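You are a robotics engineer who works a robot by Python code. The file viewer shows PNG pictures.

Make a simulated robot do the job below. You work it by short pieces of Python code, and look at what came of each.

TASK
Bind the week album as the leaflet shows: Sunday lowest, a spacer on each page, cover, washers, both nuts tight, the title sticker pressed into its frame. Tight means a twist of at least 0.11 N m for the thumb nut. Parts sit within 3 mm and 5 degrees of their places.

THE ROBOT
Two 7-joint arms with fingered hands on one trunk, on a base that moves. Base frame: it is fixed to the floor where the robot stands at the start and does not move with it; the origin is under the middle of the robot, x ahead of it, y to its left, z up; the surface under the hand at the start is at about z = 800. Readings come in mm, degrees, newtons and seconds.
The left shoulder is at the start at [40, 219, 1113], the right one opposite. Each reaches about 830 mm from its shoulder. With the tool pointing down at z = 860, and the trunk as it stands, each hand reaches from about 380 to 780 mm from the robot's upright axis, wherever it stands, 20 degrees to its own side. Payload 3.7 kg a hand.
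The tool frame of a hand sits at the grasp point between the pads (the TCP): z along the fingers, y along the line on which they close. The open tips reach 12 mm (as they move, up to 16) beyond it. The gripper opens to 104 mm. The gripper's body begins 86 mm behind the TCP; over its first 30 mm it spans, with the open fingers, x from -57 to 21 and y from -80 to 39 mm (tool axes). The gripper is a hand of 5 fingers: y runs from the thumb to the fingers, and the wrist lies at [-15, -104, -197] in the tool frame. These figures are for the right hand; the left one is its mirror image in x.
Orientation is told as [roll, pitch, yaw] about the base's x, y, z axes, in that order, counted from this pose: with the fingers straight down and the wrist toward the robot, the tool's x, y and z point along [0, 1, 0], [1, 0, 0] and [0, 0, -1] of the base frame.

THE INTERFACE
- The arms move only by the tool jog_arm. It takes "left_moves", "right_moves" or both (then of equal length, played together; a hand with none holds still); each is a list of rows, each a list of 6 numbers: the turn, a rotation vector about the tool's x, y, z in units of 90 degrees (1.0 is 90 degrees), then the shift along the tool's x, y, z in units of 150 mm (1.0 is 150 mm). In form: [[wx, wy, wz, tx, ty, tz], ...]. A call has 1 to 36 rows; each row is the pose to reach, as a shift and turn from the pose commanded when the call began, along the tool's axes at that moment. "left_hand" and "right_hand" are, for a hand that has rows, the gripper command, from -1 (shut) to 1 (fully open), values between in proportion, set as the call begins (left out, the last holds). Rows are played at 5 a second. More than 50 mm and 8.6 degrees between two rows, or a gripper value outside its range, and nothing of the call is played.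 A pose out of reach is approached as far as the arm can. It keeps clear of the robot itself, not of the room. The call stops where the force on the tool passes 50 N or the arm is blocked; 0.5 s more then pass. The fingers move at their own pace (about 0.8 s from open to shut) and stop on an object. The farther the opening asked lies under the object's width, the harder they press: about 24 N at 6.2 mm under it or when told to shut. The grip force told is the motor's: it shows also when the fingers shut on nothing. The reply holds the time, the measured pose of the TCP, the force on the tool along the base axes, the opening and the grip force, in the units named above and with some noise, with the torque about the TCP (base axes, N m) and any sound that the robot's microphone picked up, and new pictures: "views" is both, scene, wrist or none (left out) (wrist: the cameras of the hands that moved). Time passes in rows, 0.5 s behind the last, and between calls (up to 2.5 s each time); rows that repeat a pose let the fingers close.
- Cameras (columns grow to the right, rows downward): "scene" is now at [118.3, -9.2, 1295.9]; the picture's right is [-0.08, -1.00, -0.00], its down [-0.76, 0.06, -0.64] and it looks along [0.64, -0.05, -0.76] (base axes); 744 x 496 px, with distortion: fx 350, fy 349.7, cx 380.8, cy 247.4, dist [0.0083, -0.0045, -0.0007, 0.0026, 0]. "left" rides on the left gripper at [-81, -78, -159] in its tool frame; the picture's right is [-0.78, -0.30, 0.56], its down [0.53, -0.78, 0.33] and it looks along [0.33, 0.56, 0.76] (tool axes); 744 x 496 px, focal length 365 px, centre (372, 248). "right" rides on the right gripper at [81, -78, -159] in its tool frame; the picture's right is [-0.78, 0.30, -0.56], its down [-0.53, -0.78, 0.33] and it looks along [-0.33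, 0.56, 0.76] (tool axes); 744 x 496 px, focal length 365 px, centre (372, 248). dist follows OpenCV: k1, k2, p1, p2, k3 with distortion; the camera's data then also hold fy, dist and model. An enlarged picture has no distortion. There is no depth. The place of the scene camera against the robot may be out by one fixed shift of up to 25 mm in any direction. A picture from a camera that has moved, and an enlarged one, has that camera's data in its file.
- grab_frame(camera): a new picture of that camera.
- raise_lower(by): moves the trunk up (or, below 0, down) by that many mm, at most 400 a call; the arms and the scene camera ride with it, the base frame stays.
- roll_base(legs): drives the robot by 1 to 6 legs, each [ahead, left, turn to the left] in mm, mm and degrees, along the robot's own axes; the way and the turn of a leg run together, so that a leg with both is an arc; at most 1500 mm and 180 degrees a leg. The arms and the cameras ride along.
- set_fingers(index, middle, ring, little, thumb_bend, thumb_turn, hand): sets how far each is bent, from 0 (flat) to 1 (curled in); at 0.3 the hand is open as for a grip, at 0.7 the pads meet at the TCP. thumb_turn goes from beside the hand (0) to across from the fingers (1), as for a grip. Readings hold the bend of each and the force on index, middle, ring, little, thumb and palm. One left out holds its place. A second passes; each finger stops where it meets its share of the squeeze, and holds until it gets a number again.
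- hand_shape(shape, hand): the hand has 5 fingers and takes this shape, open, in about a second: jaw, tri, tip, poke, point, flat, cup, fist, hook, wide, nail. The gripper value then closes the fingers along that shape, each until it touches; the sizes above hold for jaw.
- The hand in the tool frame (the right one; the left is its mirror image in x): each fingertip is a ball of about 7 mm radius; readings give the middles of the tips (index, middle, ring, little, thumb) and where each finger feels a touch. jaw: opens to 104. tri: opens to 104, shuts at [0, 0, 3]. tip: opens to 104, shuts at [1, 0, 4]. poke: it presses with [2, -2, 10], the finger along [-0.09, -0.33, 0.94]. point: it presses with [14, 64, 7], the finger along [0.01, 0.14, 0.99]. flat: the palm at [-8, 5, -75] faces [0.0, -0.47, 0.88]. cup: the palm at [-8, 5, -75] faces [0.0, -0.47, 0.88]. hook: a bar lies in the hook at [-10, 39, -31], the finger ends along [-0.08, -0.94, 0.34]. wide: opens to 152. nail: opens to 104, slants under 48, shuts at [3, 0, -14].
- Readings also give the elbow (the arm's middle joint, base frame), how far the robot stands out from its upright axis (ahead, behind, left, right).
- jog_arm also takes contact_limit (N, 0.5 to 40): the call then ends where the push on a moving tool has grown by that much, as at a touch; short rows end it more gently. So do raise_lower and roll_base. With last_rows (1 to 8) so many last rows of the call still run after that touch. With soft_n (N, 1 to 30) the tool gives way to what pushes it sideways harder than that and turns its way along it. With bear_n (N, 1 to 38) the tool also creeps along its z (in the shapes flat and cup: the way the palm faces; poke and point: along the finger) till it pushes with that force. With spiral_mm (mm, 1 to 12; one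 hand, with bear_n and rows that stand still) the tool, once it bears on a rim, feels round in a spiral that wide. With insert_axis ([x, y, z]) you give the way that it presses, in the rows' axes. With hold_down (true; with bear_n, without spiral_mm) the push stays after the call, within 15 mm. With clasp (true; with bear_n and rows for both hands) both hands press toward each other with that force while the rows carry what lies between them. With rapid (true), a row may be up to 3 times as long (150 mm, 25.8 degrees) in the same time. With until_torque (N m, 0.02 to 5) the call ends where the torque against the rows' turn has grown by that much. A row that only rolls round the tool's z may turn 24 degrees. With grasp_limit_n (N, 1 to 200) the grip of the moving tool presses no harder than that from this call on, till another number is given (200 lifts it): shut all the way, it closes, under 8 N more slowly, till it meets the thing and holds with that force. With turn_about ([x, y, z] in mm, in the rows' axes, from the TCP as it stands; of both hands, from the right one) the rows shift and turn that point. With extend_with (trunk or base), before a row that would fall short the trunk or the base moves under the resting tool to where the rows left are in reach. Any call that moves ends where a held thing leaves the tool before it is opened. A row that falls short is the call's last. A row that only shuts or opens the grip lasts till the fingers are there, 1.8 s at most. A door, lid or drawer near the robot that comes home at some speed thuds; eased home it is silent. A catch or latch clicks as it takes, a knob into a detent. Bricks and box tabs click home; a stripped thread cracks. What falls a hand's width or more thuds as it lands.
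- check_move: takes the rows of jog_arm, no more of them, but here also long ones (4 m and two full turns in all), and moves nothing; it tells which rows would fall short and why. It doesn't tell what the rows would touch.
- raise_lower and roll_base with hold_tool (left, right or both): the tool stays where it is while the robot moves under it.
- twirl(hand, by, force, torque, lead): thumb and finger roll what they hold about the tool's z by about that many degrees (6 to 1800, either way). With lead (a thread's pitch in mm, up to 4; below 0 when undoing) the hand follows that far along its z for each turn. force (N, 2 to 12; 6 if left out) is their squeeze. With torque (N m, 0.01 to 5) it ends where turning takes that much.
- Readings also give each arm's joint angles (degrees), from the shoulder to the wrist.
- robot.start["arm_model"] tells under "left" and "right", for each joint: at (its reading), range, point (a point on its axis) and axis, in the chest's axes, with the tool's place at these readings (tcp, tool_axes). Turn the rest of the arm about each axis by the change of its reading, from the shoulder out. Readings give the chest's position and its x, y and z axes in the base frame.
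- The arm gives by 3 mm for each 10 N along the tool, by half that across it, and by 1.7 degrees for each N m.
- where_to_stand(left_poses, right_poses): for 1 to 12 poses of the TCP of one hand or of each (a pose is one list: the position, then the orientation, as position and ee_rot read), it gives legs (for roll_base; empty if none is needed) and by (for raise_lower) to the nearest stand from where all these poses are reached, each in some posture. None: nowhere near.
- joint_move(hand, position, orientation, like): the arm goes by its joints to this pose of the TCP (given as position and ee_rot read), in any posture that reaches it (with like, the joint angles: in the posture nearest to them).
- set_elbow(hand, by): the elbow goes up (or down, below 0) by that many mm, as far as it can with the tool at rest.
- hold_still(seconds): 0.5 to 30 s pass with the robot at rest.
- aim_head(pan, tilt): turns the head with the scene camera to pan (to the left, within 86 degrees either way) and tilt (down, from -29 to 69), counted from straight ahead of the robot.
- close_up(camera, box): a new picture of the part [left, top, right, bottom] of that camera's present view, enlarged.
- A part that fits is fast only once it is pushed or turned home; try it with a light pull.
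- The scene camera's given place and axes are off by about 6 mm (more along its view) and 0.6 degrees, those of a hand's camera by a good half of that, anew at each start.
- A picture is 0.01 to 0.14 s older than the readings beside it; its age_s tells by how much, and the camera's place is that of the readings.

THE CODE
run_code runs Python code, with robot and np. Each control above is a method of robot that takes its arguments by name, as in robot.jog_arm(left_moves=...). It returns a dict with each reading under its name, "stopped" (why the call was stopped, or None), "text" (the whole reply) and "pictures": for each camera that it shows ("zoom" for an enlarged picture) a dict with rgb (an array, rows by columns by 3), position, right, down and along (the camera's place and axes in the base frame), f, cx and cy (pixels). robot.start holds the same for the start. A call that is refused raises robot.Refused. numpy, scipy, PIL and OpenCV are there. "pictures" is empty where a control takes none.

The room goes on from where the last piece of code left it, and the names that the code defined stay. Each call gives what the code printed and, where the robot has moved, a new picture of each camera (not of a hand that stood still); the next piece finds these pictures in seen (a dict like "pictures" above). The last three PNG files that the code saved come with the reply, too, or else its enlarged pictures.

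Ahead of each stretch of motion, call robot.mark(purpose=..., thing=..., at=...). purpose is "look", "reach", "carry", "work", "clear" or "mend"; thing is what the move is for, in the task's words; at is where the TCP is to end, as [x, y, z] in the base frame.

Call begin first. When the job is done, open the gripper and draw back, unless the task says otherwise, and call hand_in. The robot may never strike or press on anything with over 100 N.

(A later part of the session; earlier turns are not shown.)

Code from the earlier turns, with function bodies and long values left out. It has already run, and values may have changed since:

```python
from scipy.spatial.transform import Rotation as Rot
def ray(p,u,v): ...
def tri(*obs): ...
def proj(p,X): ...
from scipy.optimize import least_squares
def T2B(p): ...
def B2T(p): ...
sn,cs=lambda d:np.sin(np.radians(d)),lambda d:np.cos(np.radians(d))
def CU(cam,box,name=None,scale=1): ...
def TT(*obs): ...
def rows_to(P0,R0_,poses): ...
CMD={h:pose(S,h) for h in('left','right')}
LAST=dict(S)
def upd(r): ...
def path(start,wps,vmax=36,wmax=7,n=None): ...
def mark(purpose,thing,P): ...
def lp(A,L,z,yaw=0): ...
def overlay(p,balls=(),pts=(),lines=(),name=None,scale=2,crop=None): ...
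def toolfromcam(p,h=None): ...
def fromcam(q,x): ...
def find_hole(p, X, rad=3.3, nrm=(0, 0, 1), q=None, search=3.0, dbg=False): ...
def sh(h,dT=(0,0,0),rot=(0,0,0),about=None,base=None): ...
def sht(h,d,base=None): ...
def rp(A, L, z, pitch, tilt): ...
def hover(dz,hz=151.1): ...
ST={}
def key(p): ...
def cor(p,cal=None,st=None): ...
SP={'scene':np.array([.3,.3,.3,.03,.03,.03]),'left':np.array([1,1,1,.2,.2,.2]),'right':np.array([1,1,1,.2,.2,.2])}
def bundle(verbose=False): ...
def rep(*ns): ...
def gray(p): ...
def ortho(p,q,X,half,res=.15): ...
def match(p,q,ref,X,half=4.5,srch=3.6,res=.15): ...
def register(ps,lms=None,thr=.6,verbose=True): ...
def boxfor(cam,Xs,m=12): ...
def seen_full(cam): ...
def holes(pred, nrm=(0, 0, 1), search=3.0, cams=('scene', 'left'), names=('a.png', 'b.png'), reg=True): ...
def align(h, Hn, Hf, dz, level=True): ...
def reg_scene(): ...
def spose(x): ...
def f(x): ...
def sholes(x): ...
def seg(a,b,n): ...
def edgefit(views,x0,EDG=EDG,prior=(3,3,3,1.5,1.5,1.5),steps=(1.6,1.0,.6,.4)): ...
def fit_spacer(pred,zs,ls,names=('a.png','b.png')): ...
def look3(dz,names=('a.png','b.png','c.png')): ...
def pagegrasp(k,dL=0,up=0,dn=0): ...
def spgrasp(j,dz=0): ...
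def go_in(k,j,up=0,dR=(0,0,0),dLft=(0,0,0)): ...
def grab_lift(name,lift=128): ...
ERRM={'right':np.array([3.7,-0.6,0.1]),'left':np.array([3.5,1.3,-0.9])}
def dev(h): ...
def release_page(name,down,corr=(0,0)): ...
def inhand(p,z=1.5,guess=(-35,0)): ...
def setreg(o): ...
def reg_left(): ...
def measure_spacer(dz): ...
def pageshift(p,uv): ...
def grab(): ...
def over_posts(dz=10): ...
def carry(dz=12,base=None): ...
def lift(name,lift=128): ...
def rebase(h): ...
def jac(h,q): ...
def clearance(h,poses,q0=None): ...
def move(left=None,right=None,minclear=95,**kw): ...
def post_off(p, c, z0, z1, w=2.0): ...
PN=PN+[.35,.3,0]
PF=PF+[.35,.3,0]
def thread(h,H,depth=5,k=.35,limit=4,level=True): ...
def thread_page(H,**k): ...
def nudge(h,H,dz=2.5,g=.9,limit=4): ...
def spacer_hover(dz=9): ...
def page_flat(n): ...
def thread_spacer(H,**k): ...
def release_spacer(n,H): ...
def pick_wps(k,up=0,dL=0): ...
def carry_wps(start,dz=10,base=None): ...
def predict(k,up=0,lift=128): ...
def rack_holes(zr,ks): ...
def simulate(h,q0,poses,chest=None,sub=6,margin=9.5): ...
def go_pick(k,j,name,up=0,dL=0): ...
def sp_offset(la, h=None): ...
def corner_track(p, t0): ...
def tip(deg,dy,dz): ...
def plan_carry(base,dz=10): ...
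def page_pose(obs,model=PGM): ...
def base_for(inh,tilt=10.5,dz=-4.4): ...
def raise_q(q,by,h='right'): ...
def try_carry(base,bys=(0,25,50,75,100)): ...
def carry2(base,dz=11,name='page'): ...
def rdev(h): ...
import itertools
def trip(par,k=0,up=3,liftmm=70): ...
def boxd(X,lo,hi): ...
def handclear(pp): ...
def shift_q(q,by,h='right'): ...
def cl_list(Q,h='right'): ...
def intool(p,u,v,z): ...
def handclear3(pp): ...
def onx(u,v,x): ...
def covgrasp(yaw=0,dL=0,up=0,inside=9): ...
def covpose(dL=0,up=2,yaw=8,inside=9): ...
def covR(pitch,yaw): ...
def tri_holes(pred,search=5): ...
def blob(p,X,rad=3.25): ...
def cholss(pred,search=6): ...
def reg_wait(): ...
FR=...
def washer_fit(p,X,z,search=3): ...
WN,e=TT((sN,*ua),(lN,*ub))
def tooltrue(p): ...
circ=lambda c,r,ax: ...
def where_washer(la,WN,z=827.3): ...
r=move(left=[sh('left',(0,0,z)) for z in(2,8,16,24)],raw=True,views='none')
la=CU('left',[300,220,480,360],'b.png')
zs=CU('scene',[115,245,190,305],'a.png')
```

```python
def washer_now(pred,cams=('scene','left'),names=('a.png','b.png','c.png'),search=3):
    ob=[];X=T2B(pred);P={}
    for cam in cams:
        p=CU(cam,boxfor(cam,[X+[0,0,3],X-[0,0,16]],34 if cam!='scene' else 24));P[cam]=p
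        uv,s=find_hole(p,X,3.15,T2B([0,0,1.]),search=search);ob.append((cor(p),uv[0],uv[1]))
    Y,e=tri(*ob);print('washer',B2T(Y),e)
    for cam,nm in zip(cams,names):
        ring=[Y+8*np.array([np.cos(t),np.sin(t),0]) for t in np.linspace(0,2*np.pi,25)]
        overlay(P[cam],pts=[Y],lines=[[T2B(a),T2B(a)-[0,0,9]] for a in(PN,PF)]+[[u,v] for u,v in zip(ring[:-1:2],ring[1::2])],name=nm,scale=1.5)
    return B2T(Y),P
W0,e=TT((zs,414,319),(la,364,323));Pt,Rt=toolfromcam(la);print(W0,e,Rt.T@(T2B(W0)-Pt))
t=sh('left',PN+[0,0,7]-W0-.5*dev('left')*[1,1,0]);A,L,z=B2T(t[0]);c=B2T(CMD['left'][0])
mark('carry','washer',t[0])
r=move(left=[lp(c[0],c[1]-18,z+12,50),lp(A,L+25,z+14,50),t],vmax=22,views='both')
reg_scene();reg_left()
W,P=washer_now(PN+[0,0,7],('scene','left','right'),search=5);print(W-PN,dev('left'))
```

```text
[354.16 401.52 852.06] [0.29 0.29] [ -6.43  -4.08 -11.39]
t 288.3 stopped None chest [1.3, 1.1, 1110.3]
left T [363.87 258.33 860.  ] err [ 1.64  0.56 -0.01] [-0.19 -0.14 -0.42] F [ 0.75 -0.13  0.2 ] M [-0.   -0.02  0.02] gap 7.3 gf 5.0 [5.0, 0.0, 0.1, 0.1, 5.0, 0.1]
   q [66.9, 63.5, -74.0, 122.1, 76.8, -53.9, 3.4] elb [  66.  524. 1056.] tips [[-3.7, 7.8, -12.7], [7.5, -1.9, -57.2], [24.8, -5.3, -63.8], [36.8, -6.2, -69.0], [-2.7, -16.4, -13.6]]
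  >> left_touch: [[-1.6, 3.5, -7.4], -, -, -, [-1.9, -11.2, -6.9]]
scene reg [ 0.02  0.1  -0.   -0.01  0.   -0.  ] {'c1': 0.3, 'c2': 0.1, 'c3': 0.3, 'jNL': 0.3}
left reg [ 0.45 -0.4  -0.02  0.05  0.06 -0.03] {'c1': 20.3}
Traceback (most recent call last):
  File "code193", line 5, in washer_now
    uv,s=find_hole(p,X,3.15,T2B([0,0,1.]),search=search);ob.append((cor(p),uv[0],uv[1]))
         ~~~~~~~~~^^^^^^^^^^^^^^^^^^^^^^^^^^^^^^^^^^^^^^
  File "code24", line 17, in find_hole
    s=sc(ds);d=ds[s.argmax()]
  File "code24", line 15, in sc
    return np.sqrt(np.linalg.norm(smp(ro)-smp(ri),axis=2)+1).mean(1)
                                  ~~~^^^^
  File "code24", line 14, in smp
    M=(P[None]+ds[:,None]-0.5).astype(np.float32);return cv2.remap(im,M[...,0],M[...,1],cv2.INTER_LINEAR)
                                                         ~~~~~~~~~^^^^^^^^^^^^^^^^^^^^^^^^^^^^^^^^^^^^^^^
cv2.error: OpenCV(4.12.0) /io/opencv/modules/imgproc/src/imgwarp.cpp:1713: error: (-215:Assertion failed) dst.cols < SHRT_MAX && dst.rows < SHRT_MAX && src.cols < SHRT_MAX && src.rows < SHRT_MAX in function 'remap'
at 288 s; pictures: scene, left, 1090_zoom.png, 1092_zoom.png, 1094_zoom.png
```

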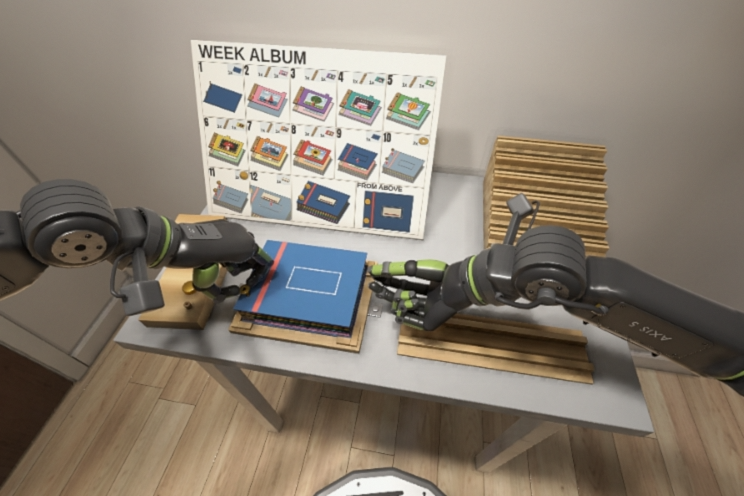

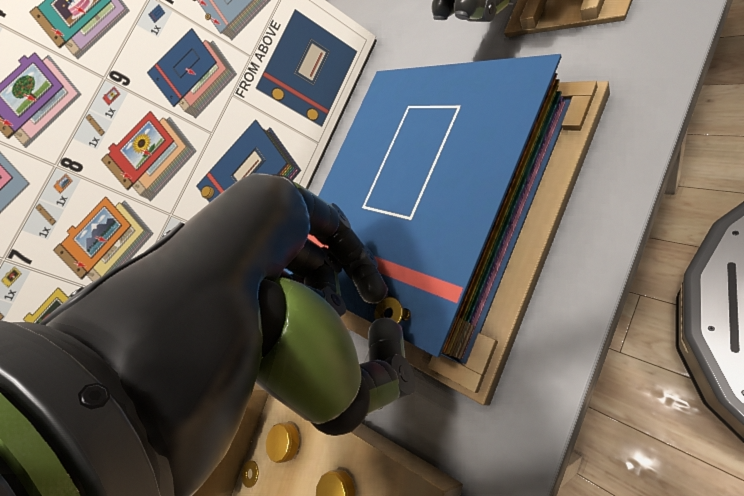

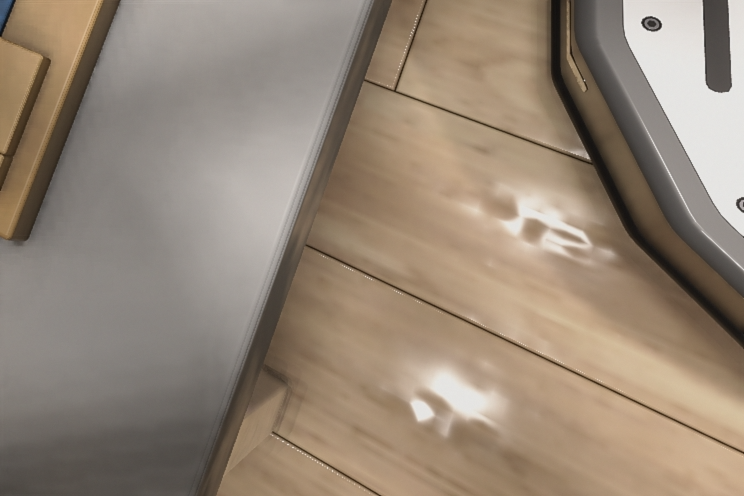

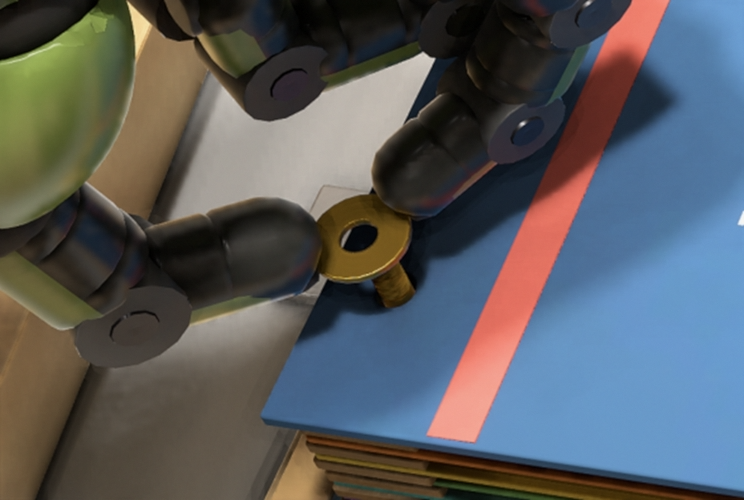

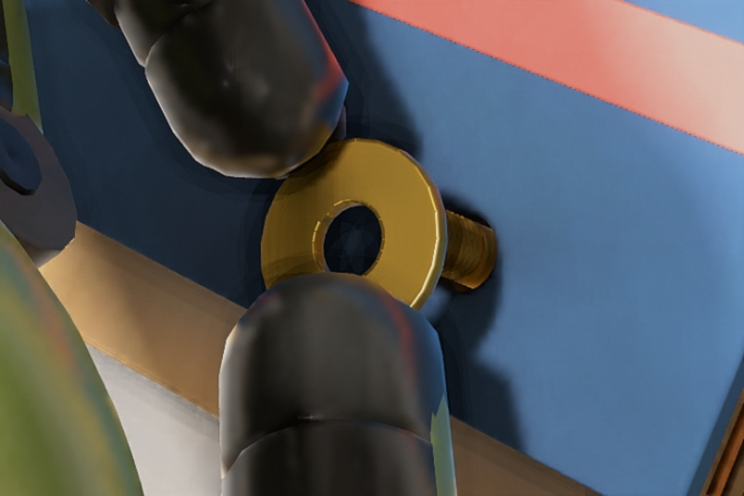

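```python
X=T2B(PN+[0,0,2])
zs=CU('scene',boxfor('scene',[X],16),'a.png');zr=CU('right',boxfor('right',[X,T2B(PF)],22),'c.png');zl=CU('left',[330,180,520,380],'b.png')
```

```text
at 288 s; pictures: a.png, c.png, b.png
```

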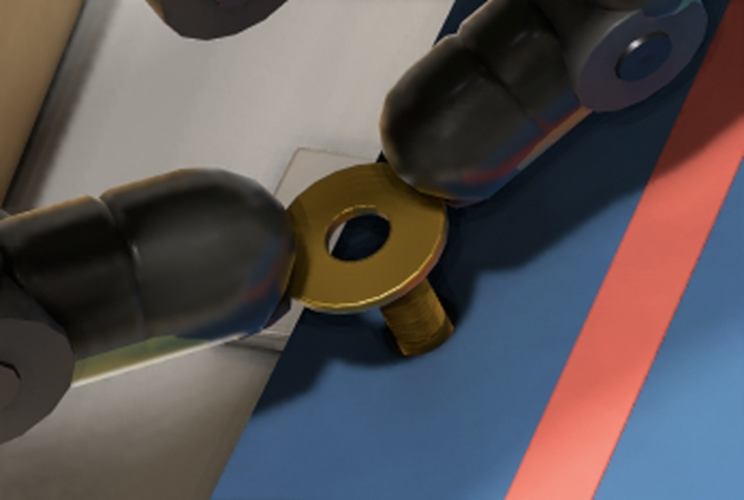

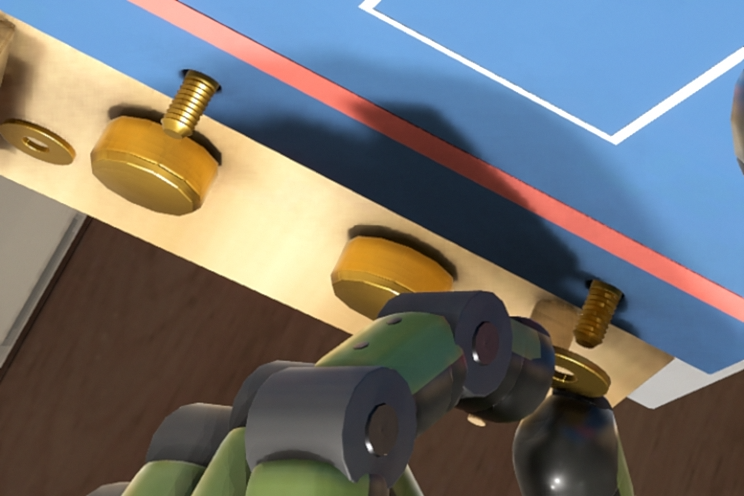

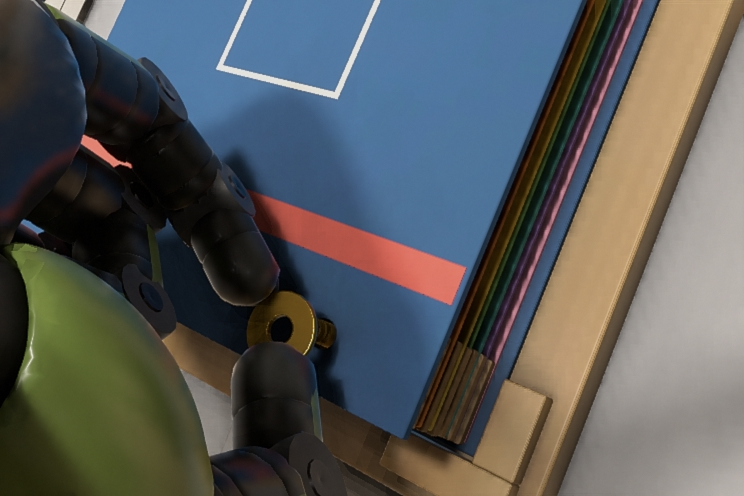

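```python
FRp={n:np.array(v[0]) for n,v in FR.items()};FRp['PN']=PN;FRp['PF']=PF
def regman(*obs):
    k=key(obs[0][0]);cam=obs[0][0]['cam']
    f=lambda x:np.r_[np.concatenate([proj(cor(p,st={k:x}),T2B(FRp[n] if isinstance(n,str) else n))-[u,v] for p,n,u,v in obs])/.6,x/SP[cam]]
    s=least_squares(f,np.zeros(6));ST[k]=s.x;print(cam,'reg',s.x,np.linalg.norm(s.fun[:-6].reshape(-1,2)*.6,axis=1).round(1))
regman((zl,'fTL',216,68),(zl,'fBL',337,99),(zl,'BL',404,438))
regman((zr,'PN',588,343),(zr,'PF',176,132),(zr,'fBL',616,144),(zr,'fTL',358,6))
for o in [((zs,359,234),(zl,279,327)),((zs,359,234),(zr,566,373)),((zs,359,234),(zl,279,327),(zr,566,373))]:
    W,e=TT(*o);print(W-PN,e)
print(dev('left'))
```

```text
left reg [-0.85  0.45  0.18 -0.14 -0.    0.19] [0.8 1.1 0.5]
right reg [ 2.94 -0.01  1.85 -0.23 -0.57  0.08] [1.9 1.  1.6 0.8]
[0.7  1.51 5.7 ] [0.22 0.22]
[0.76 1.74 4.94] [0.12 0.12]
[0.91 1.59 5.14] [0.18 0.37 0.28]
[-1.86 -0.74  0.89]
at 288 s; pictures: none, as the robot has not moved
```

```python
t=sh('left',(-1.0,-1.7,0))
r=move(left=[sh('left',(0,0,-z),base=t) for z in(1.2,3,5.5,8,11)],raw=True,contact_limit=2,views='none')
reg_scene();zs=CU('scene',boxfor('scene',[X],16),'a.png');zr=CU('right',boxfor('right',[X,T2B(PF)],22),'c.png');zl=CU('left',[340,265,460,355],'b.png')
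```

```text
t 289.7 stopped None chest [1.3, 1.1, 1110.3]
left T [362.57 256.47 847.9 ] err [ 1.34  0.4  -1.11] [-0.12 -0.07 -0.42] F [ 0.26 -0.66 -0.2 ] M [-0.02  0.03  0.01] gap 7.3 gf 5.0 [5.0, 0.0, 0.1, 0.1, 5.0, 0.0]
   q [65.6, 63.2, -74.6, 122.0, 75.0, -52.7, 3.8] elb [  67.  524. 1049.] tips [[-3.7, 7.8, -12.7], [7.5, -1.9, -57.2], [24.8, -5.3, -63.8], [36.8, -6.2, -69.0], [-2.7, -16.4, -13.6]]
  >> left_touch: [[-1.9, 3.2, -7.1], -, -, -, [-1.6, -10.8, -7.4]]
scene reg [ 0.04  0.09  0.   -0.01  0.   -0.  ] {'c1': 0.3, 'c2': 0.1, 'c3': 0.1, 'jNL': 0.1}
at 290 s; pictures: scene, left, a.png, c.png, b.png
```

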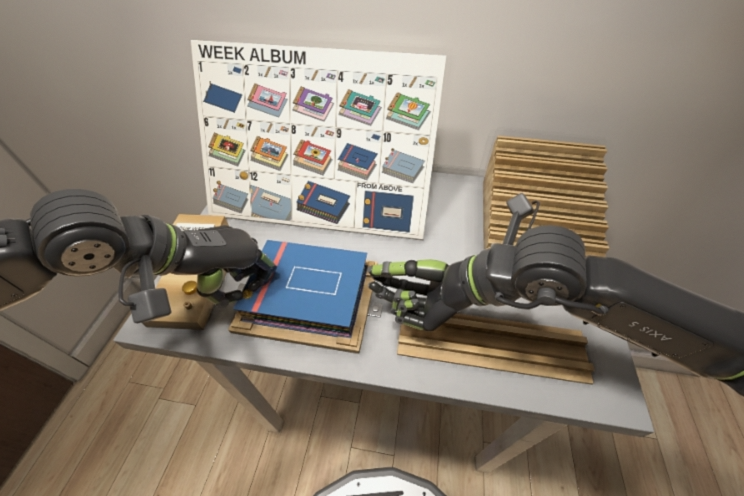

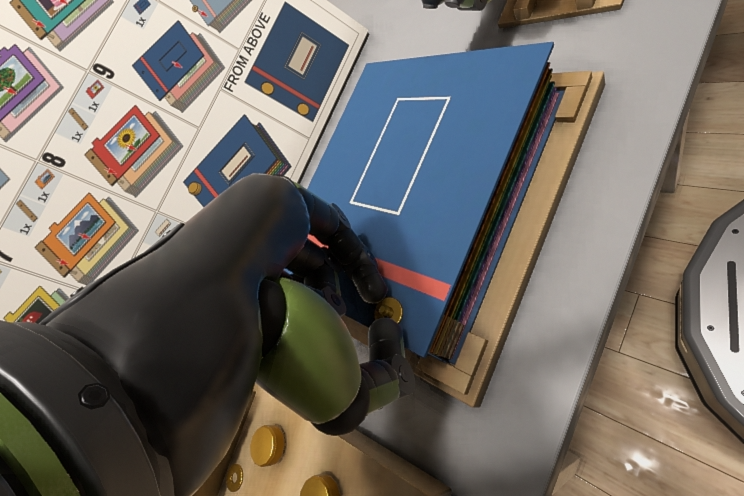

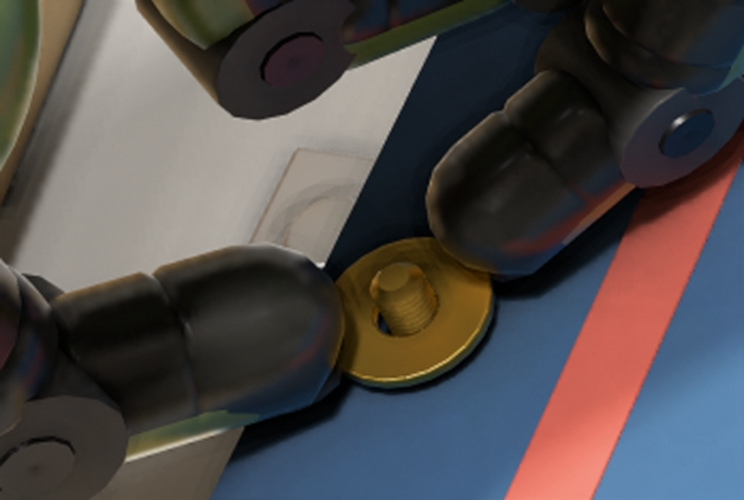

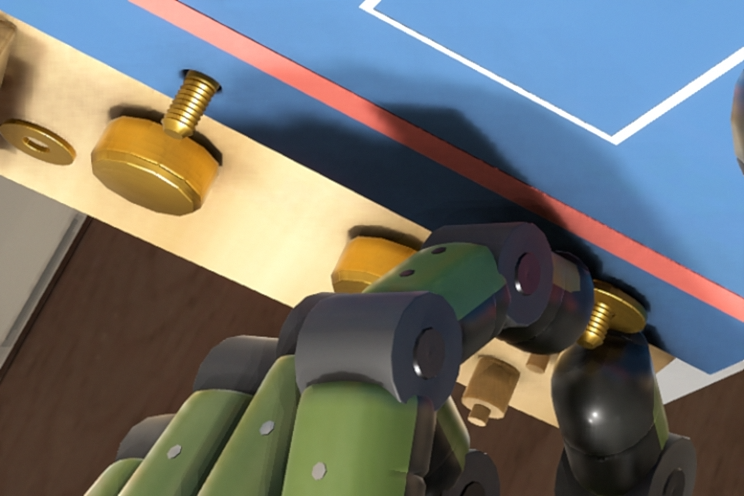

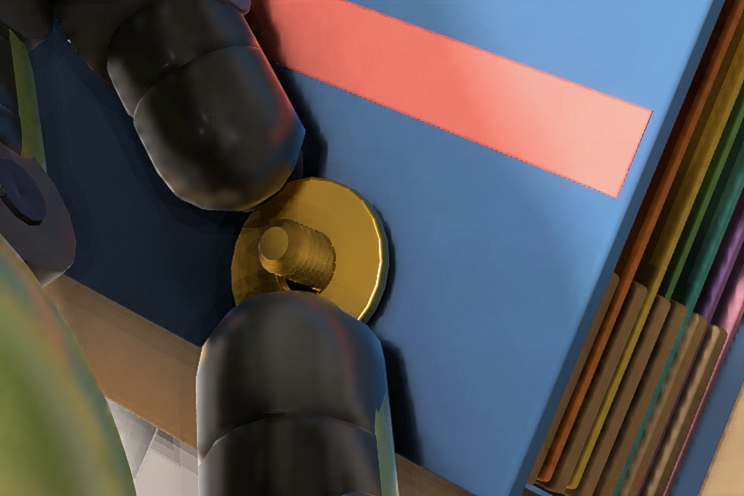

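```python
mark('clear','washer',sh('left',(0,6,50))[0])
r=move(left=[CMD['left']]*3+[sh('left',(0,0,4)),sh('left',(0,0,14)),sh('left',(0,2,32)),sh('left',(0,6,50))],raw=True,lg=24,views='none')
zs=CU('scene',boxfor('scene',[X],16),'a.png');zr=CU('right',boxfor('right',[X,T2B(PF)],22),'c.png')
```

```text
t 292.3 stopped None chest [1.4, 1.1, 1110.3]
left T [363.49 263.69 898.2 ] err [ 2.25  1.62 -0.81] [-0.19 -0.14 -0.42] F [ 0.54  0.34 -0.3 ] M [0.01 0.01 0.  ] gap 25.1 gf 0.0 [0.0, 0.1, 0.0, 0.0, 0.0, 0.0]
   q [70.7, 64.5, -70.5, 122.9, 82.4, -58.6, 2.7] elb [  63.  524. 1067.] tips [[-2.2, 20.3, -13.7], [9.2, -3.4, -47.3], [25.3, -7.0, -54.7], [35.8, -7.9, -61.8], [-1.8, -20.2, -14.8]]
at 292 s; pictures: scene, left, a.png, c.png
```

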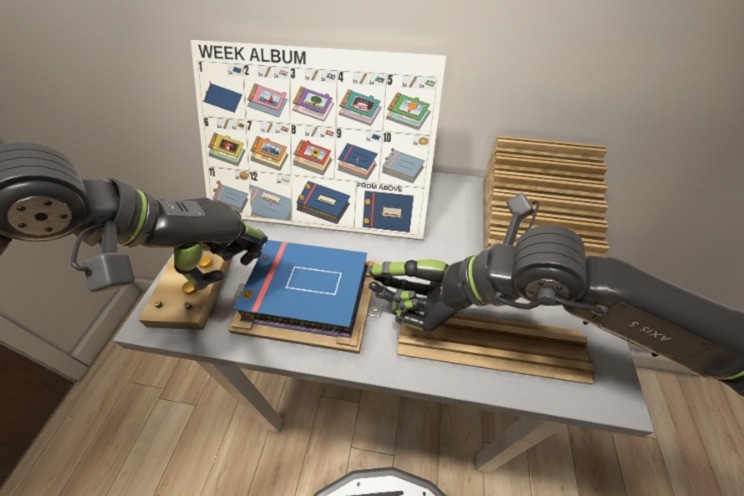

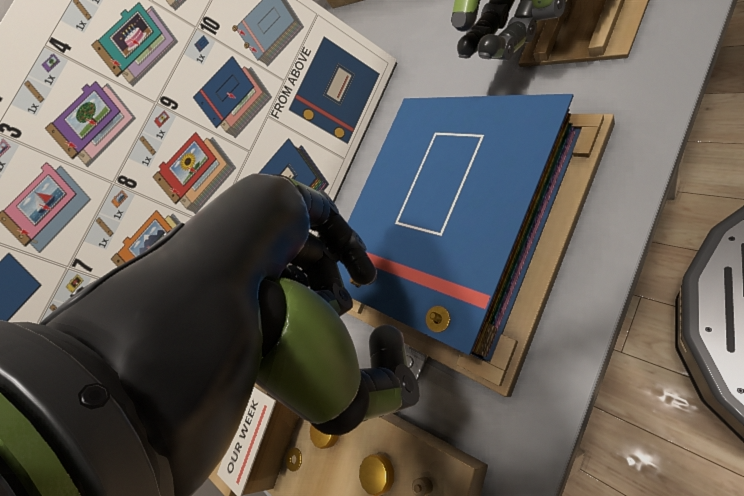

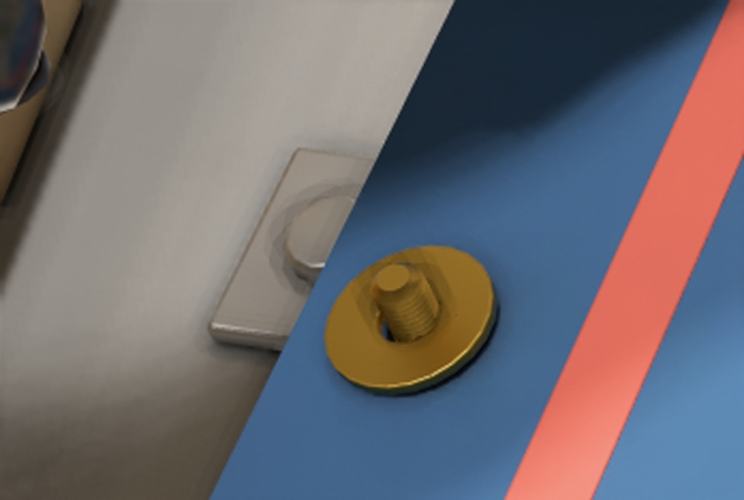

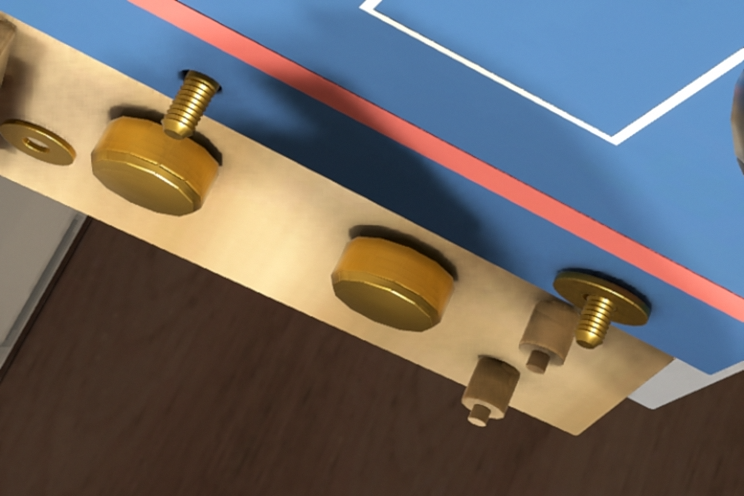

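```python
reg_scene();h1=CU('scene',[165,200,285,295],'a.png');h2=CU('left',[250,170,460,345],'b.png');h3=CU('right',[120,350,340,496],'c.png')
```

```text
scene reg [ 0.02  0.08 -0.01 -0.01  0.   -0.  ] {'c1': 0.4, 'c2': 0.2, 'c3': 0.1, 'jNL': 0.2}
at 292 s; pictures: a.png, b.png, c.png
```

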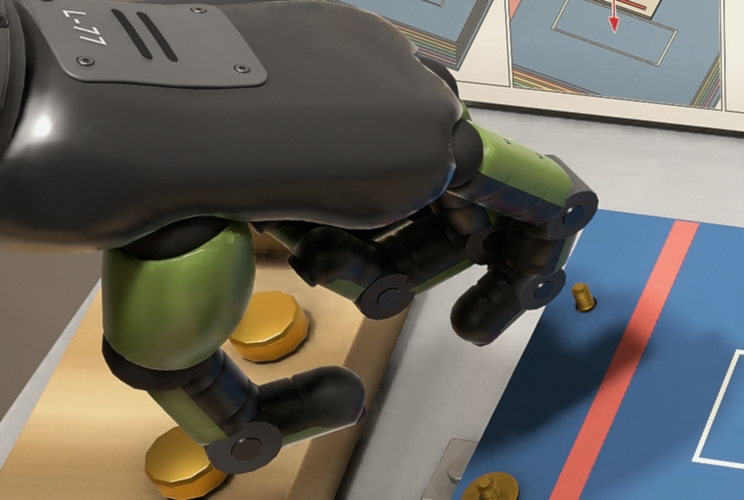

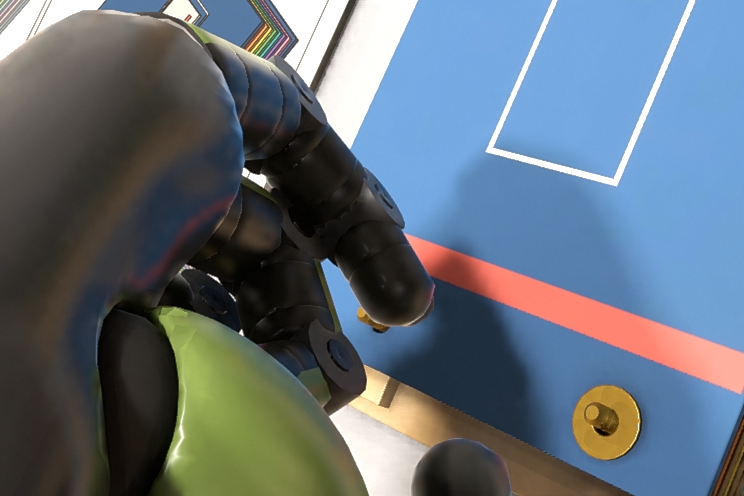

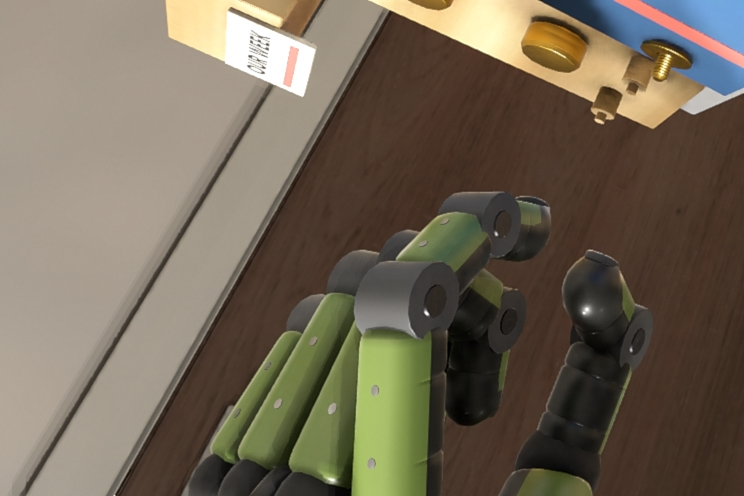

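```python
Pt,Rt=toolfromcam(h2)
for n,o in {'midDIP':((h1,389,297),(h2,339,352),(h3,507,320)),'idxDIP':((h1,543,290),(h2,388,198),(h3,504,223)),'idxPIP':((h1,573,213),(h2,303,88),(h3,435,300)),'thIP':((h1,247,448),(h3,637,341))}.items():
    X_,e=TT(*o);print(n,Rt.T@(T2B(X_)-Pt),e)
def onx2(p,u,v,x):
    o,d=ray(cor(p),u,v);o=Rt.T@(o-Pt);d=Rt.T@d;return (o+d*(x-o[0])/d[0]).round(1)
print('midPIP',onx2(h1,489,243,3))
```

```text
midDIP [  2.81   4.83 -32.9 ] [0.49 0.53 0.28]
idxDIP [ -8.22  37.26 -18.66] [0.67 0.77 0.15]
idxPIP [-10.28  51.57 -40.59] [0.79 0.66 0.22]
thIP [ -7.75 -41.41 -21.92] [0.12 0.12]
midPIP [  3.   31.8 -32.9]
at 292 s; pictures: none, as the robot has not moved
```

```python
def seg(a,b,r,n=5): return [(np.array(a,float)+(np.array(b,float)-a)*t,r) for t in np.linspace(0,1,n)]
def disc(c,r,w): return [(np.array(c,float)+[s*(w-2),(r-2)*np.cos(t),(r-2)*np.sin(t)],2) for s in(-1,0,1) for t in np.linspace(0,2*np.pi,12,endpoint=False)]
TIPM=seg((-1,10,0),(-1,20,-13),7)+seg((-1,20,-13),(-2,31,-35),8)+seg((-2,31,-35),(-5,28,-80),9)+disc((-1,20,-13),8,8)+disc((-2,31,-35),10,9)\
 +seg((0,-10,-1),(0,-22,-17),8)+seg((0,-22,-17),(0,-42,-48),9)+seg((0,-42,-48),(0,-50,-85),15)+disc((0,-22,-17),9,9)\
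 +disc((11,5,-33),8,8)+disc((12,32,-33),10,9)+seg((11,5,-33),(12,32,-33),8)+disc((29,-3,-40),8,8)+disc((30,19,-34),10,9)+disc((44,12,-45),10,9)+disc((38,-7,-47),8,8)\
 +seg((12,32,-33),(14,30,-85),9)+seg((44,12,-45),(48,22,-85),9)+[(np.array([x,y,-95.]),10) for x in(-12,48) for y in(-70,30)]+[(np.array([-81,-78,-159.]),35)]
TC=np.array([m[0] for m in TIPM]);TRd=np.array([m[1] for m in TIPM],float)
ub=np.array([cs(6.4),sn(6.4)]);vb=np.array([-sn(6.4),cs(6.4)]);o_b=np.array([452.5,347.3])
def obst(X):
    Y=np.c_[(X[:,:2]-o_b)@ub,(X[:,:2]-o_b)@vb,X[:,2]]
    bd=lambda lo,hi:np.linalg.norm(np.maximum(np.maximum(np.array(lo)-Y,Y-np.array(hi)),0),axis=1)
    nut=lambda c,r,z:np.hypot(np.maximum(np.linalg.norm(X[:,:2]-c,axis=1)-r,0),np.maximum(X[:,2]-z,0))
    return {'block':bd([0,0,800],[40,80,867.5]),'sticker':bd([-13.2,7.5,867],[17,72.5,870]),'nut':np.minimum(nut([416.8,364.1],12.3,837),nut([365.7,363.2],12.3,837)),'peg':np.minimum(nut([331,397],6,838),nut([336,351],6,838)),'top':X[:,2]-826.3}
def dragpose(C,roll,yaw,pit,ball):
    R=lp(0,0,0,yaw)[1];R=R@Rot.from_euler('x',pit,degrees=True).as_matrix();R=Rot.from_rotvec(-np.radians(roll)*T2B([-sn(yaw),cs(yaw),0])).as_matrix()@R
    return (T2B(C)-R@np.array(ball,float),R)
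def clr(pose_):
    X=B2T(pose_[0]+TC@pose_[1].T);return {k:round(float((v-TRd).min()),1) for k,v in obst(X).items()}
for roll,yaw,(pit,ball) in itertools.product((36,44,52),(-10,6,20),[(0,(-.5,0,3.5)),(12,(-1,7,4)),(-12,(0,-7,3))]):
    p_=dragpose([435,398.4,834.3],roll,yaw,pit,ball);c_=clr(p_);bl=[round(B2T(p_[0]+p_[1]@np.array(b_))[2]-7-827.3,1) for b_ in((-1,7,4),(0,-7,3))]
    if min(c_['sticker'],c_['nut'])>2.5: print(roll,yaw,pit,c_,bl,B2T(p_[1][:,2]).round(2))
```

```text
at 292 s; pictures: none, as the robot has not moved
```

```python
for roll,yaw,(pit,ball) in itertools.product((36,44,52,60),(-10,6,20),[(0,(-.5,0,3.5)),(12,(-1,7,4)),(-12,(0,-7,3))]):
    p_=dragpose([435,398.4,834.3],roll,yaw,pit,ball);c_=clr(p_);bl=[round(float(B2T(p_[0]+p_[1]@np.array(b_))[2]-7-827.3),1) for b_ in((-1,7,4),(0,-7,3))]
    print(roll,yaw,pit,list(c_.values()),bl,B2T(p_[1][:,2]).round(2))
```

```text
36 -10 0 [3.0, 1.0, 1.1, 60.5, 3.5] [-0.7, 0.7] [ 0.58 -0.1  -0.81]
36 -10 12 [3.3, -1.8, 2.4, 59.6, 3.7] [0.0, 3.7] [ 0.6   0.1  -0.79]
36 -10 -12 [3.9, 2.0, 2.0, 59.9, 2.7] [1.0, 0.0] [ 0.53 -0.3  -0.79]
36 6 0 [5.9, -2.0, 0.9, 65.0, 3.5] [-0.7, 0.7] [ 0.58  0.06 -0.81]
36 6 12 [5.2, -2.6, 2.0, 63.2, 3.7] [0.0, 3.7] [ 0.55  0.27 -0.79]
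36 6 -12 [5.6, 1.5, 2.7, 65.6, 2.7] [1.0, 0.0] [ 0.59 -0.15 -0.79]
36 20 0 [3.3, -6.7, 3.5, 58.5, 3.5] [-0.7, 0.7] [ 0.55  0.2  -0.81]
36 20 12 [-0.8, -9.0, 4.2, 58.6, 3.7] [0.0, 3.7] [ 0.47  0.39 -0.79]
36 20 -12 [5.4, -0.3, 4.0, 59.0, 2.7] [1.0, 0.0] [ 0.61  0.   -0.79]
44 -10 0 [3.5, 5.1, -0.1, 53.0, 3.2] [-0.7, 0.7] [ 0.68 -0.12 -0.72]
44 -10 12 [4.2, 2.9, 1.4, 48.8, 3.4] [0.0, 3.5] [ 0.71  0.09 -0.7 ]
44 -10 -12 [4.8, 6.8, 1.3, 53.9, 2.4] [0.7, 0.0] [ 0.63 -0.32 -0.7 ]
44 6 0 [6.4, 0.9, -0.9, 53.0, 3.2] [-0.7, 0.7] [ 0.69  0.07 -0.72]
44 6 12 [7.0, -1.7, 0.4, 50.8, 3.4] [0.0, 3.5] [ 0.65  0.28 -0.7 ]
44 6 -12 [6.0, 5.2, 1.1, 56.4, 2.4] [0.7, 0.0] [ 0.7  -0.14 -0.7 ]
44 20 0 [5.1, -2.1, 1.5, 50.2, 3.2] [-0.7, 0.7] [ 0.65  0.24 -0.72]
44 20 12 [3.4, -5.9, 2.5, 49.9, 3.4] [0.0, 3.5] [ 0.57  0.43 -0.7 ]
44 20 -12 [6.0, 1.4, 1.6, 51.4, 2.4] [0.7, 0.0] [ 0.71  0.04 -0.7 ]
52 -10 0 [4.0, 8.4, -1.5, 40.0, 2.8] [-0.7, 0.7] [ 0.78 -0.14 -0.62]
52 -10 12 [5.1, 5.7, 0.6, 37.5, 3.0] [0.0, 3.2] [ 0.8   0.07 -0.6 ]
52 -10 -12 [5.1, 10.3, -0.3, 41.2, -2.4] [0.4, 0.0] [ 0.72 -0.34 -0.6 ]
52 6 0 [6.9, 5.2, -1.6, 39.9, 2.8] [-0.7, 0.7] [ 0.78  0.08 -0.62]
52 6 12 [7.3, 3.0, -1.3, 38.2, 3.0] [0.0, 3.2] [ 0.74  0.29 -0.6 ]
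52 6 -12 [6.3, 9.1, -0.7, 44.2, -2.4] [0.4, 0.0] [ 0.79 -0.13 -0.6 ]
52 20 0 [5.3, -1.0, -0.0, 40.7, 2.8] [-0.7, 0.7] [ 0.74  0.27 -0.62]
52 20 12 [6.3, -2.0, 0.5, 40.1, 3.0] [0.0, 3.2] [ 0.65  0.46 -0.6 ]
52 20 -12 [6.5, 4.8, -0.7, 42.7, -2.4] [0.4, 0.0] [ 0.8   0.07 -0.6 ]
60 -10 0 [4.4, 12.8, -2.0, 26.8, -15.5] [-0.7, 0.7] [ 0.85 -0.15 -0.5 ]
60 -10 12 [5.8, 9.9, 0.2, 26.1, -7.7] [0.0, 2.8] [ 0.87  0.06 -0.49]
60 -10 -12 [5.4, 13.7, -2.0, 27.7, -25.3] [0.1, 0.0] [ 0.8  -0.35 -0.49]
60 6 0 [7.3, 8.5, -2.6, 26.5, -15.5] [-0.7, 0.7] [ 0.86  0.09 -0.5 ]
60 6 12 [7.6, 5.8, -2.0, 25.4, -7.7] [0.0, 2.8] [ 0.82  0.3  -0.49]
60 6 -12 [6.5, 12.7, -2.3, 31.1, -25.3] [0.1, 0.0] [ 0.86 -0.12 -0.49]
60 20 0 [5.5, 3.5, -2.0, 30.2, -15.5] [-0.7, 0.7] [ 0.81  0.3  -0.5 ]
60 20 12 [6.6, 0.9, -1.5, 29.0, -7.7] [0.0, 2.8] [ 0.72  0.49 -0.49]
60 20 -12 [6.9, 8.6, -2.0, 28.6, -25.3] [0.1, 0.0] [ 0.87  0.09 -0.49]
at 292 s; pictures: none, as the robot has not moved
```

```python
def dpose(C,yaw,tilt,tdir):
    R=Rot.from_rotvec(np.radians(tilt)*T2B([-sn(tdir),cs(tdir),0])).as_matrix()@lp(0,0,0,yaw)[1]
    bs=[np.array(b_,float) for b_ in((-1,7,4),(0,-7,3))];k=int(np.argmin([(R@b_)[2] for b_ in bs]))
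    return (T2B(C)-R@bs[k],R),k,abs((R@(bs[0]-bs[1]))[2])
out=[]
for yaw,tilt,tdir in itertools.product(range(-60,230,10),range(10,60,5),range(120,250,10)):
    p_,k,dz=dpose([434,399.5,834.1],yaw,tilt,tdir);c_=clr(p_)
    out.append((min(c_['block'],c_['sticker'],c_['nut'],c_['peg'],c_['top']+6),yaw,tilt,tdir,k,round(float(dz),1),list(c_.values())))
by={}
for o in out:
    if o[1] not in by or o[0]>by[o[1]][0]: by[o[1]]=o
ch=(np.array(LAST['chest position']),np.array(LAST['chest axes']).T)
for y in by:
    o=by[y];p_=dpose([434,399.5,834.1],*o[1:4])[0]
    if o[0]>3:
        pp=path(CMD['left'],[(p_[0]+[0,0,60],p_[1]),p_]);c,Q,E=clearance('left',pp);print(*o,round(c),Q[-1].round(),E[-1].round())
```

```text
3.5 -20 50 140 1 2.3 [3.5, 4.9, 4.4, 51.3, 0.0] 191 [  51.   53.  -53.   61.  138.  -87. -147.] [ 90. 501. 992.]
3.6 -10 50 180 0 3.3 [4.0, 5.9, 3.6, 42.1, 3.0] 220 [  51.   71.  -63.   96.  122.  -44. -131.] [  14.  534. 1041.]
3.5 0 45 150 1 3.6 [6.2, 3.5, 5.4, 63.9, 1.6] 191 [  45.   60.  -53.   74.  142.  -68. -132.] [ 50. 516. 999.]
4.1 10 45 160 1 3.6 [6.9, 4.1, 5.9, 63.7, 1.6] 193 [  41.   66.  -52.   84.  144.  -53. -128.] [  21.  524. 1008.]
4.2 20 45 170 1 3.6 [6.7, 4.2, 7.1, 52.9, 1.6] 196 [  37.   70.  -53.   93.  145.  -37. -124.] [   0.  529. 1018.]
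3.1 30 45 180 1 3.6 [4.0, 3.1, 8.4, 42.4, 1.6] 200 [  35.   73.  -54.  101.  141.  -22. -116.] [ -14.  531. 1026.]
3.8 160 45 140 0 3.4 [3.8, 11.6, 4.3, 30.4, -1.3] 219 [ 48.  71. -66. 118.  34. -55. 131.] [  10.  533. 1036.]
5.1 170 40 140 0 4.7 [5.1, 11.4, 5.1, 32.3, 2.9] 224 [ 54.  66. -66. 116.  42. -68. 132.] [  38.  528. 1032.]
6.7 180 40 140 0 6.1 [6.7, 7.3, 6.7, 29.9, 2.6] 229 [ 57.  64. -66. 114.  48. -74. 137.] [  53.  525. 1032.]
5.7 190 40 160 0 4.7 [7.7, 5.7, 5.8, 20.6, 2.9] 212 [ 52.  58. -63. 117.  34. -88. 151.] [  73.  511. 1003.]
3.7 200 45 170 0 5.0 [7.1, 3.7, 4.7, 10.3, -1.2] 200 [ 48.  54. -60. 118.  28. -94. 162.] [ 78. 502. 984.]
at 292 s; pictures: none, as the robot has not moved
```

```python
C0=np.array([435.2,399.0,834.3]);out=[]
for yaw,tilt,tdir in itertools.product(range(2,26,3),range(43,54,2),range(154,178,3)):
    p_,k,dz=dpose(C0,yaw,tilt,tdir);c_=clr(p_)
    if k==1 and dz>2: out.append((min(c_['block'],c_['sticker'],c_['nut'],c_['top']+4.5),yaw,tilt,tdir,k,round(float(dz),1),list(c_.values())))
out.sort(reverse=True);print(*out[:5],sep='\n');DP=out[0][1:4]
for A_ in (435,420,400,380,366): print(A_,clr(dpose([A_,399+(435-A_)*.045,834.3],*DP)[0]))
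pre=dpose(C0+[-24,0,9],*DP)[0];print(clr(pre),clr(dpose(C0+[0,0,4],*DP)[0]))
def cmdof(p_): return (p_[0]-T2B(ERRM['left']),p_[1])
mid_=dpose([385,350,892],30,24,DP[2])[0];mid2=dpose([392,396,862],DP[0]+3,DP[1]-5,DP[2])[0]
wl=[cmdof(mid_),cmdof(mid2),cmdof(pre)];pp=path(CMD['left'],wl,vmax=26);c,Q,E=clearance('left',pp);print(round(c),Q[-1].round(),E[-1].round())
print([min(clr((P_+T2B(ERRM['left']),R_)).values()) for P_,R_ in pp])
print(robot.check_move(left_moves=rows_to(*CMD['left'],pp))['text'].split('\n')[0])
```

```text
(5.6, 17, 49, 172, 1, 3.1, [6.5, 5.7, 5.6, 51.2, 1.2])
(5.5, 20, 49, 175, 1, 3.1, [5.7, 5.5, 5.8, 47.8, 1.2])
(5.5, 14, 49, 169, 1, 3.1, [6.3, 5.9, 5.5, 54.6, 1.2])
(5.2, 11, 49, 166, 1, 3.1, [6.1, 6.1, 5.2, 58.0, 1.2])
(5.0, 11, 47, 166, 1, 3.0, [6.0, 5.0, 5.3, 59.5, 1.8])
435 {'block': 6.7, 'sticker': 5.8, 'nut': 5.6, 'peg': 51.0, 'top': 1.2}
420 {'block': 21.5, 'sticker': 15.7, 'nut': 1.5, 'peg': 42.4, 'top': 1.2}
400 {'block': 41.3, 'sticker': 30.6, 'nut': 8.0, 'peg': 31.8, 'top': 1.2}
380 {'block': 61.1, 'sticker': 48.6, 'nut': 5.7, 'peg': 20.6, 'top': 1.2}
366 {'block': 74.9, 'sticker': 61.8, 'nut': 4.2, 'peg': 10.5, 'top': 1.2}
{'block': 30.3, 'sticker': 22.6, 'nut': 8.1, 'peg': 40.8, 'top': 10.2} {'block': 6.5, 'sticker': 4.6, 'nut': 8.5, 'peg': 53.0, 'top': 5.2}
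217 [  35.   76.  -54.  100.  154.  -34. -137.] [ -26.  535. 1042.]
[64.5, 63.9, 63.1, 56.1, 51.5, 48.7, 42.6, 36.6, 27.8, 14.2, 8.1]
every row is in reach
at 292 s; pictures: scene
```

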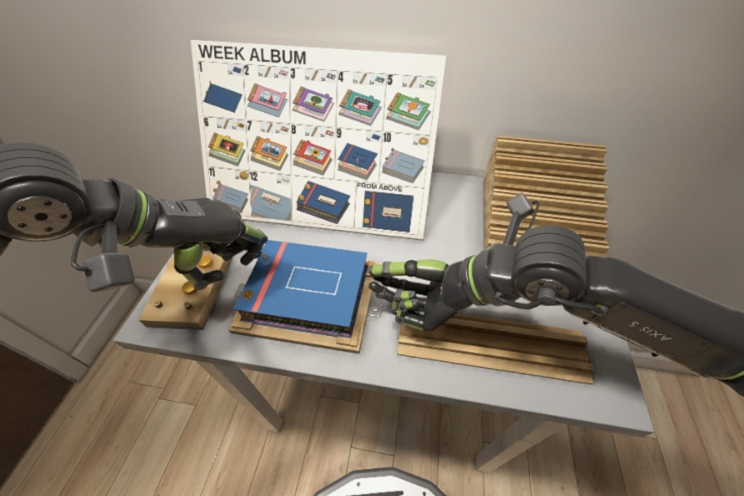

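```python
mark('reach','washer',dpose(C0,*DP)[0][0])
r=upd(robot.hand_shape(shape='tip',hand='left'))
r=move(left=wl,lg=0,grasp_limit_n=8,vmax=26,views='both')
reg_scene();zs=CU('scene',[135,205,245,300],'a.png');la=CU('left',[270,190,490,370],'b.png');zr=CU('right',[160,290,320,410],'c.png')
```

```text
t 296.0 stopped None chest [1.1, 1.7, 1110.3]
left T [408.2 394.4 847.3] err [ 1.71  2.94 -1.1 ] [-0.3  -0.05 -0.31] F [-0.17 -0.56  0.8 ] M [-0.04  0.02 -0.02] gap 25.1 gf 0.0 [0.0, 0.0, 0.1, 0.1, 0.1, 0.0]
   q [33.3, 75.6, -52.7, 98.6, 154.0, -34.9, -136.9] elb [ -25.  529. 1038.] tips [[-0.7, 16.8, 2.9], [9.2, -3.4, -47.3], [25.3, -7.0, -54.7], [35.8, -7.9, -61.8], [-0.3, -23.0, 3.8]]
scene reg [ 0.01  0.07 -0.02 -0.01 -0.   -0.  ] {'c1': 0.3, 'c2': 0.1, 'c3': 0.1, 'jNL': 0.1}
at 297 s; pictures: scene, left, a.png, b.png, c.png
```

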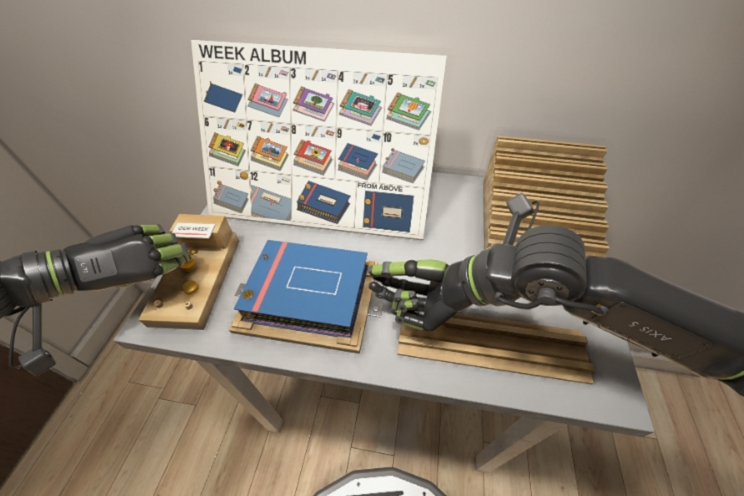

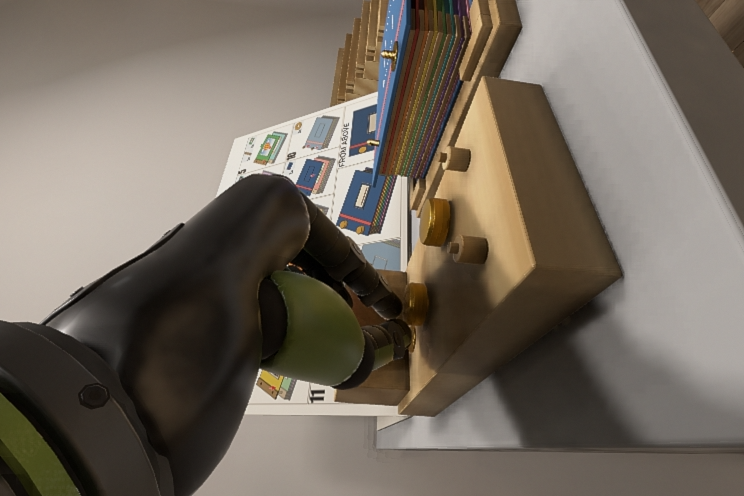

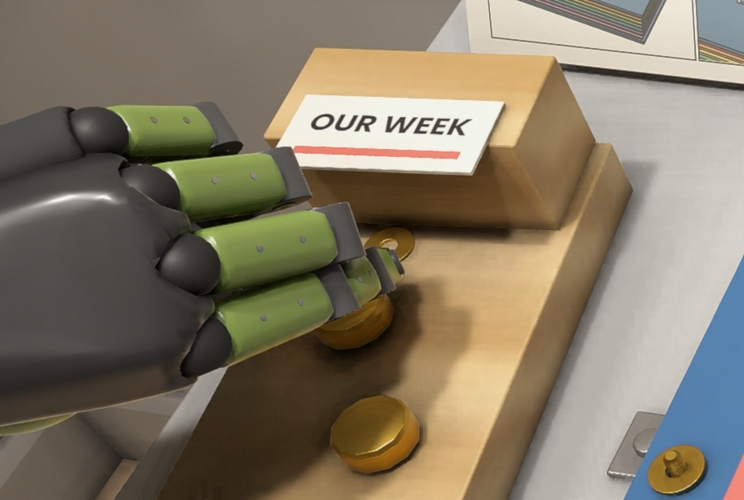

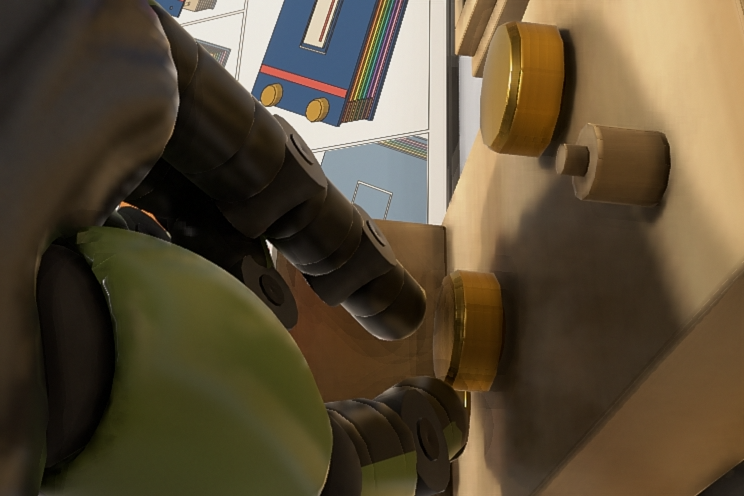

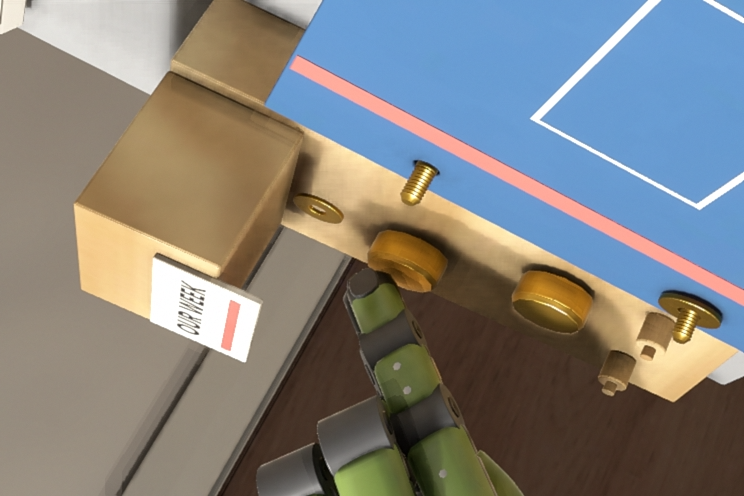

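```python
la=CU('left',[270,190,490,370],'b.png');zs=CU('scene',[135,205,245,300],'a.png');zr=CU('right',[160,290,320,410],'c.png')
Pt,Rt=toolfromcam(la);print(B2T(Pt),B2T(Pt+Rt@np.array([0,-7,3.])),dev('left'))
```

```text
[407.31 394.23 845.75] [408.53 400.46 841.54] [-1.79  1.64 -0.2 ]
at 297 s; pictures: b.png, a.png, c.png
```

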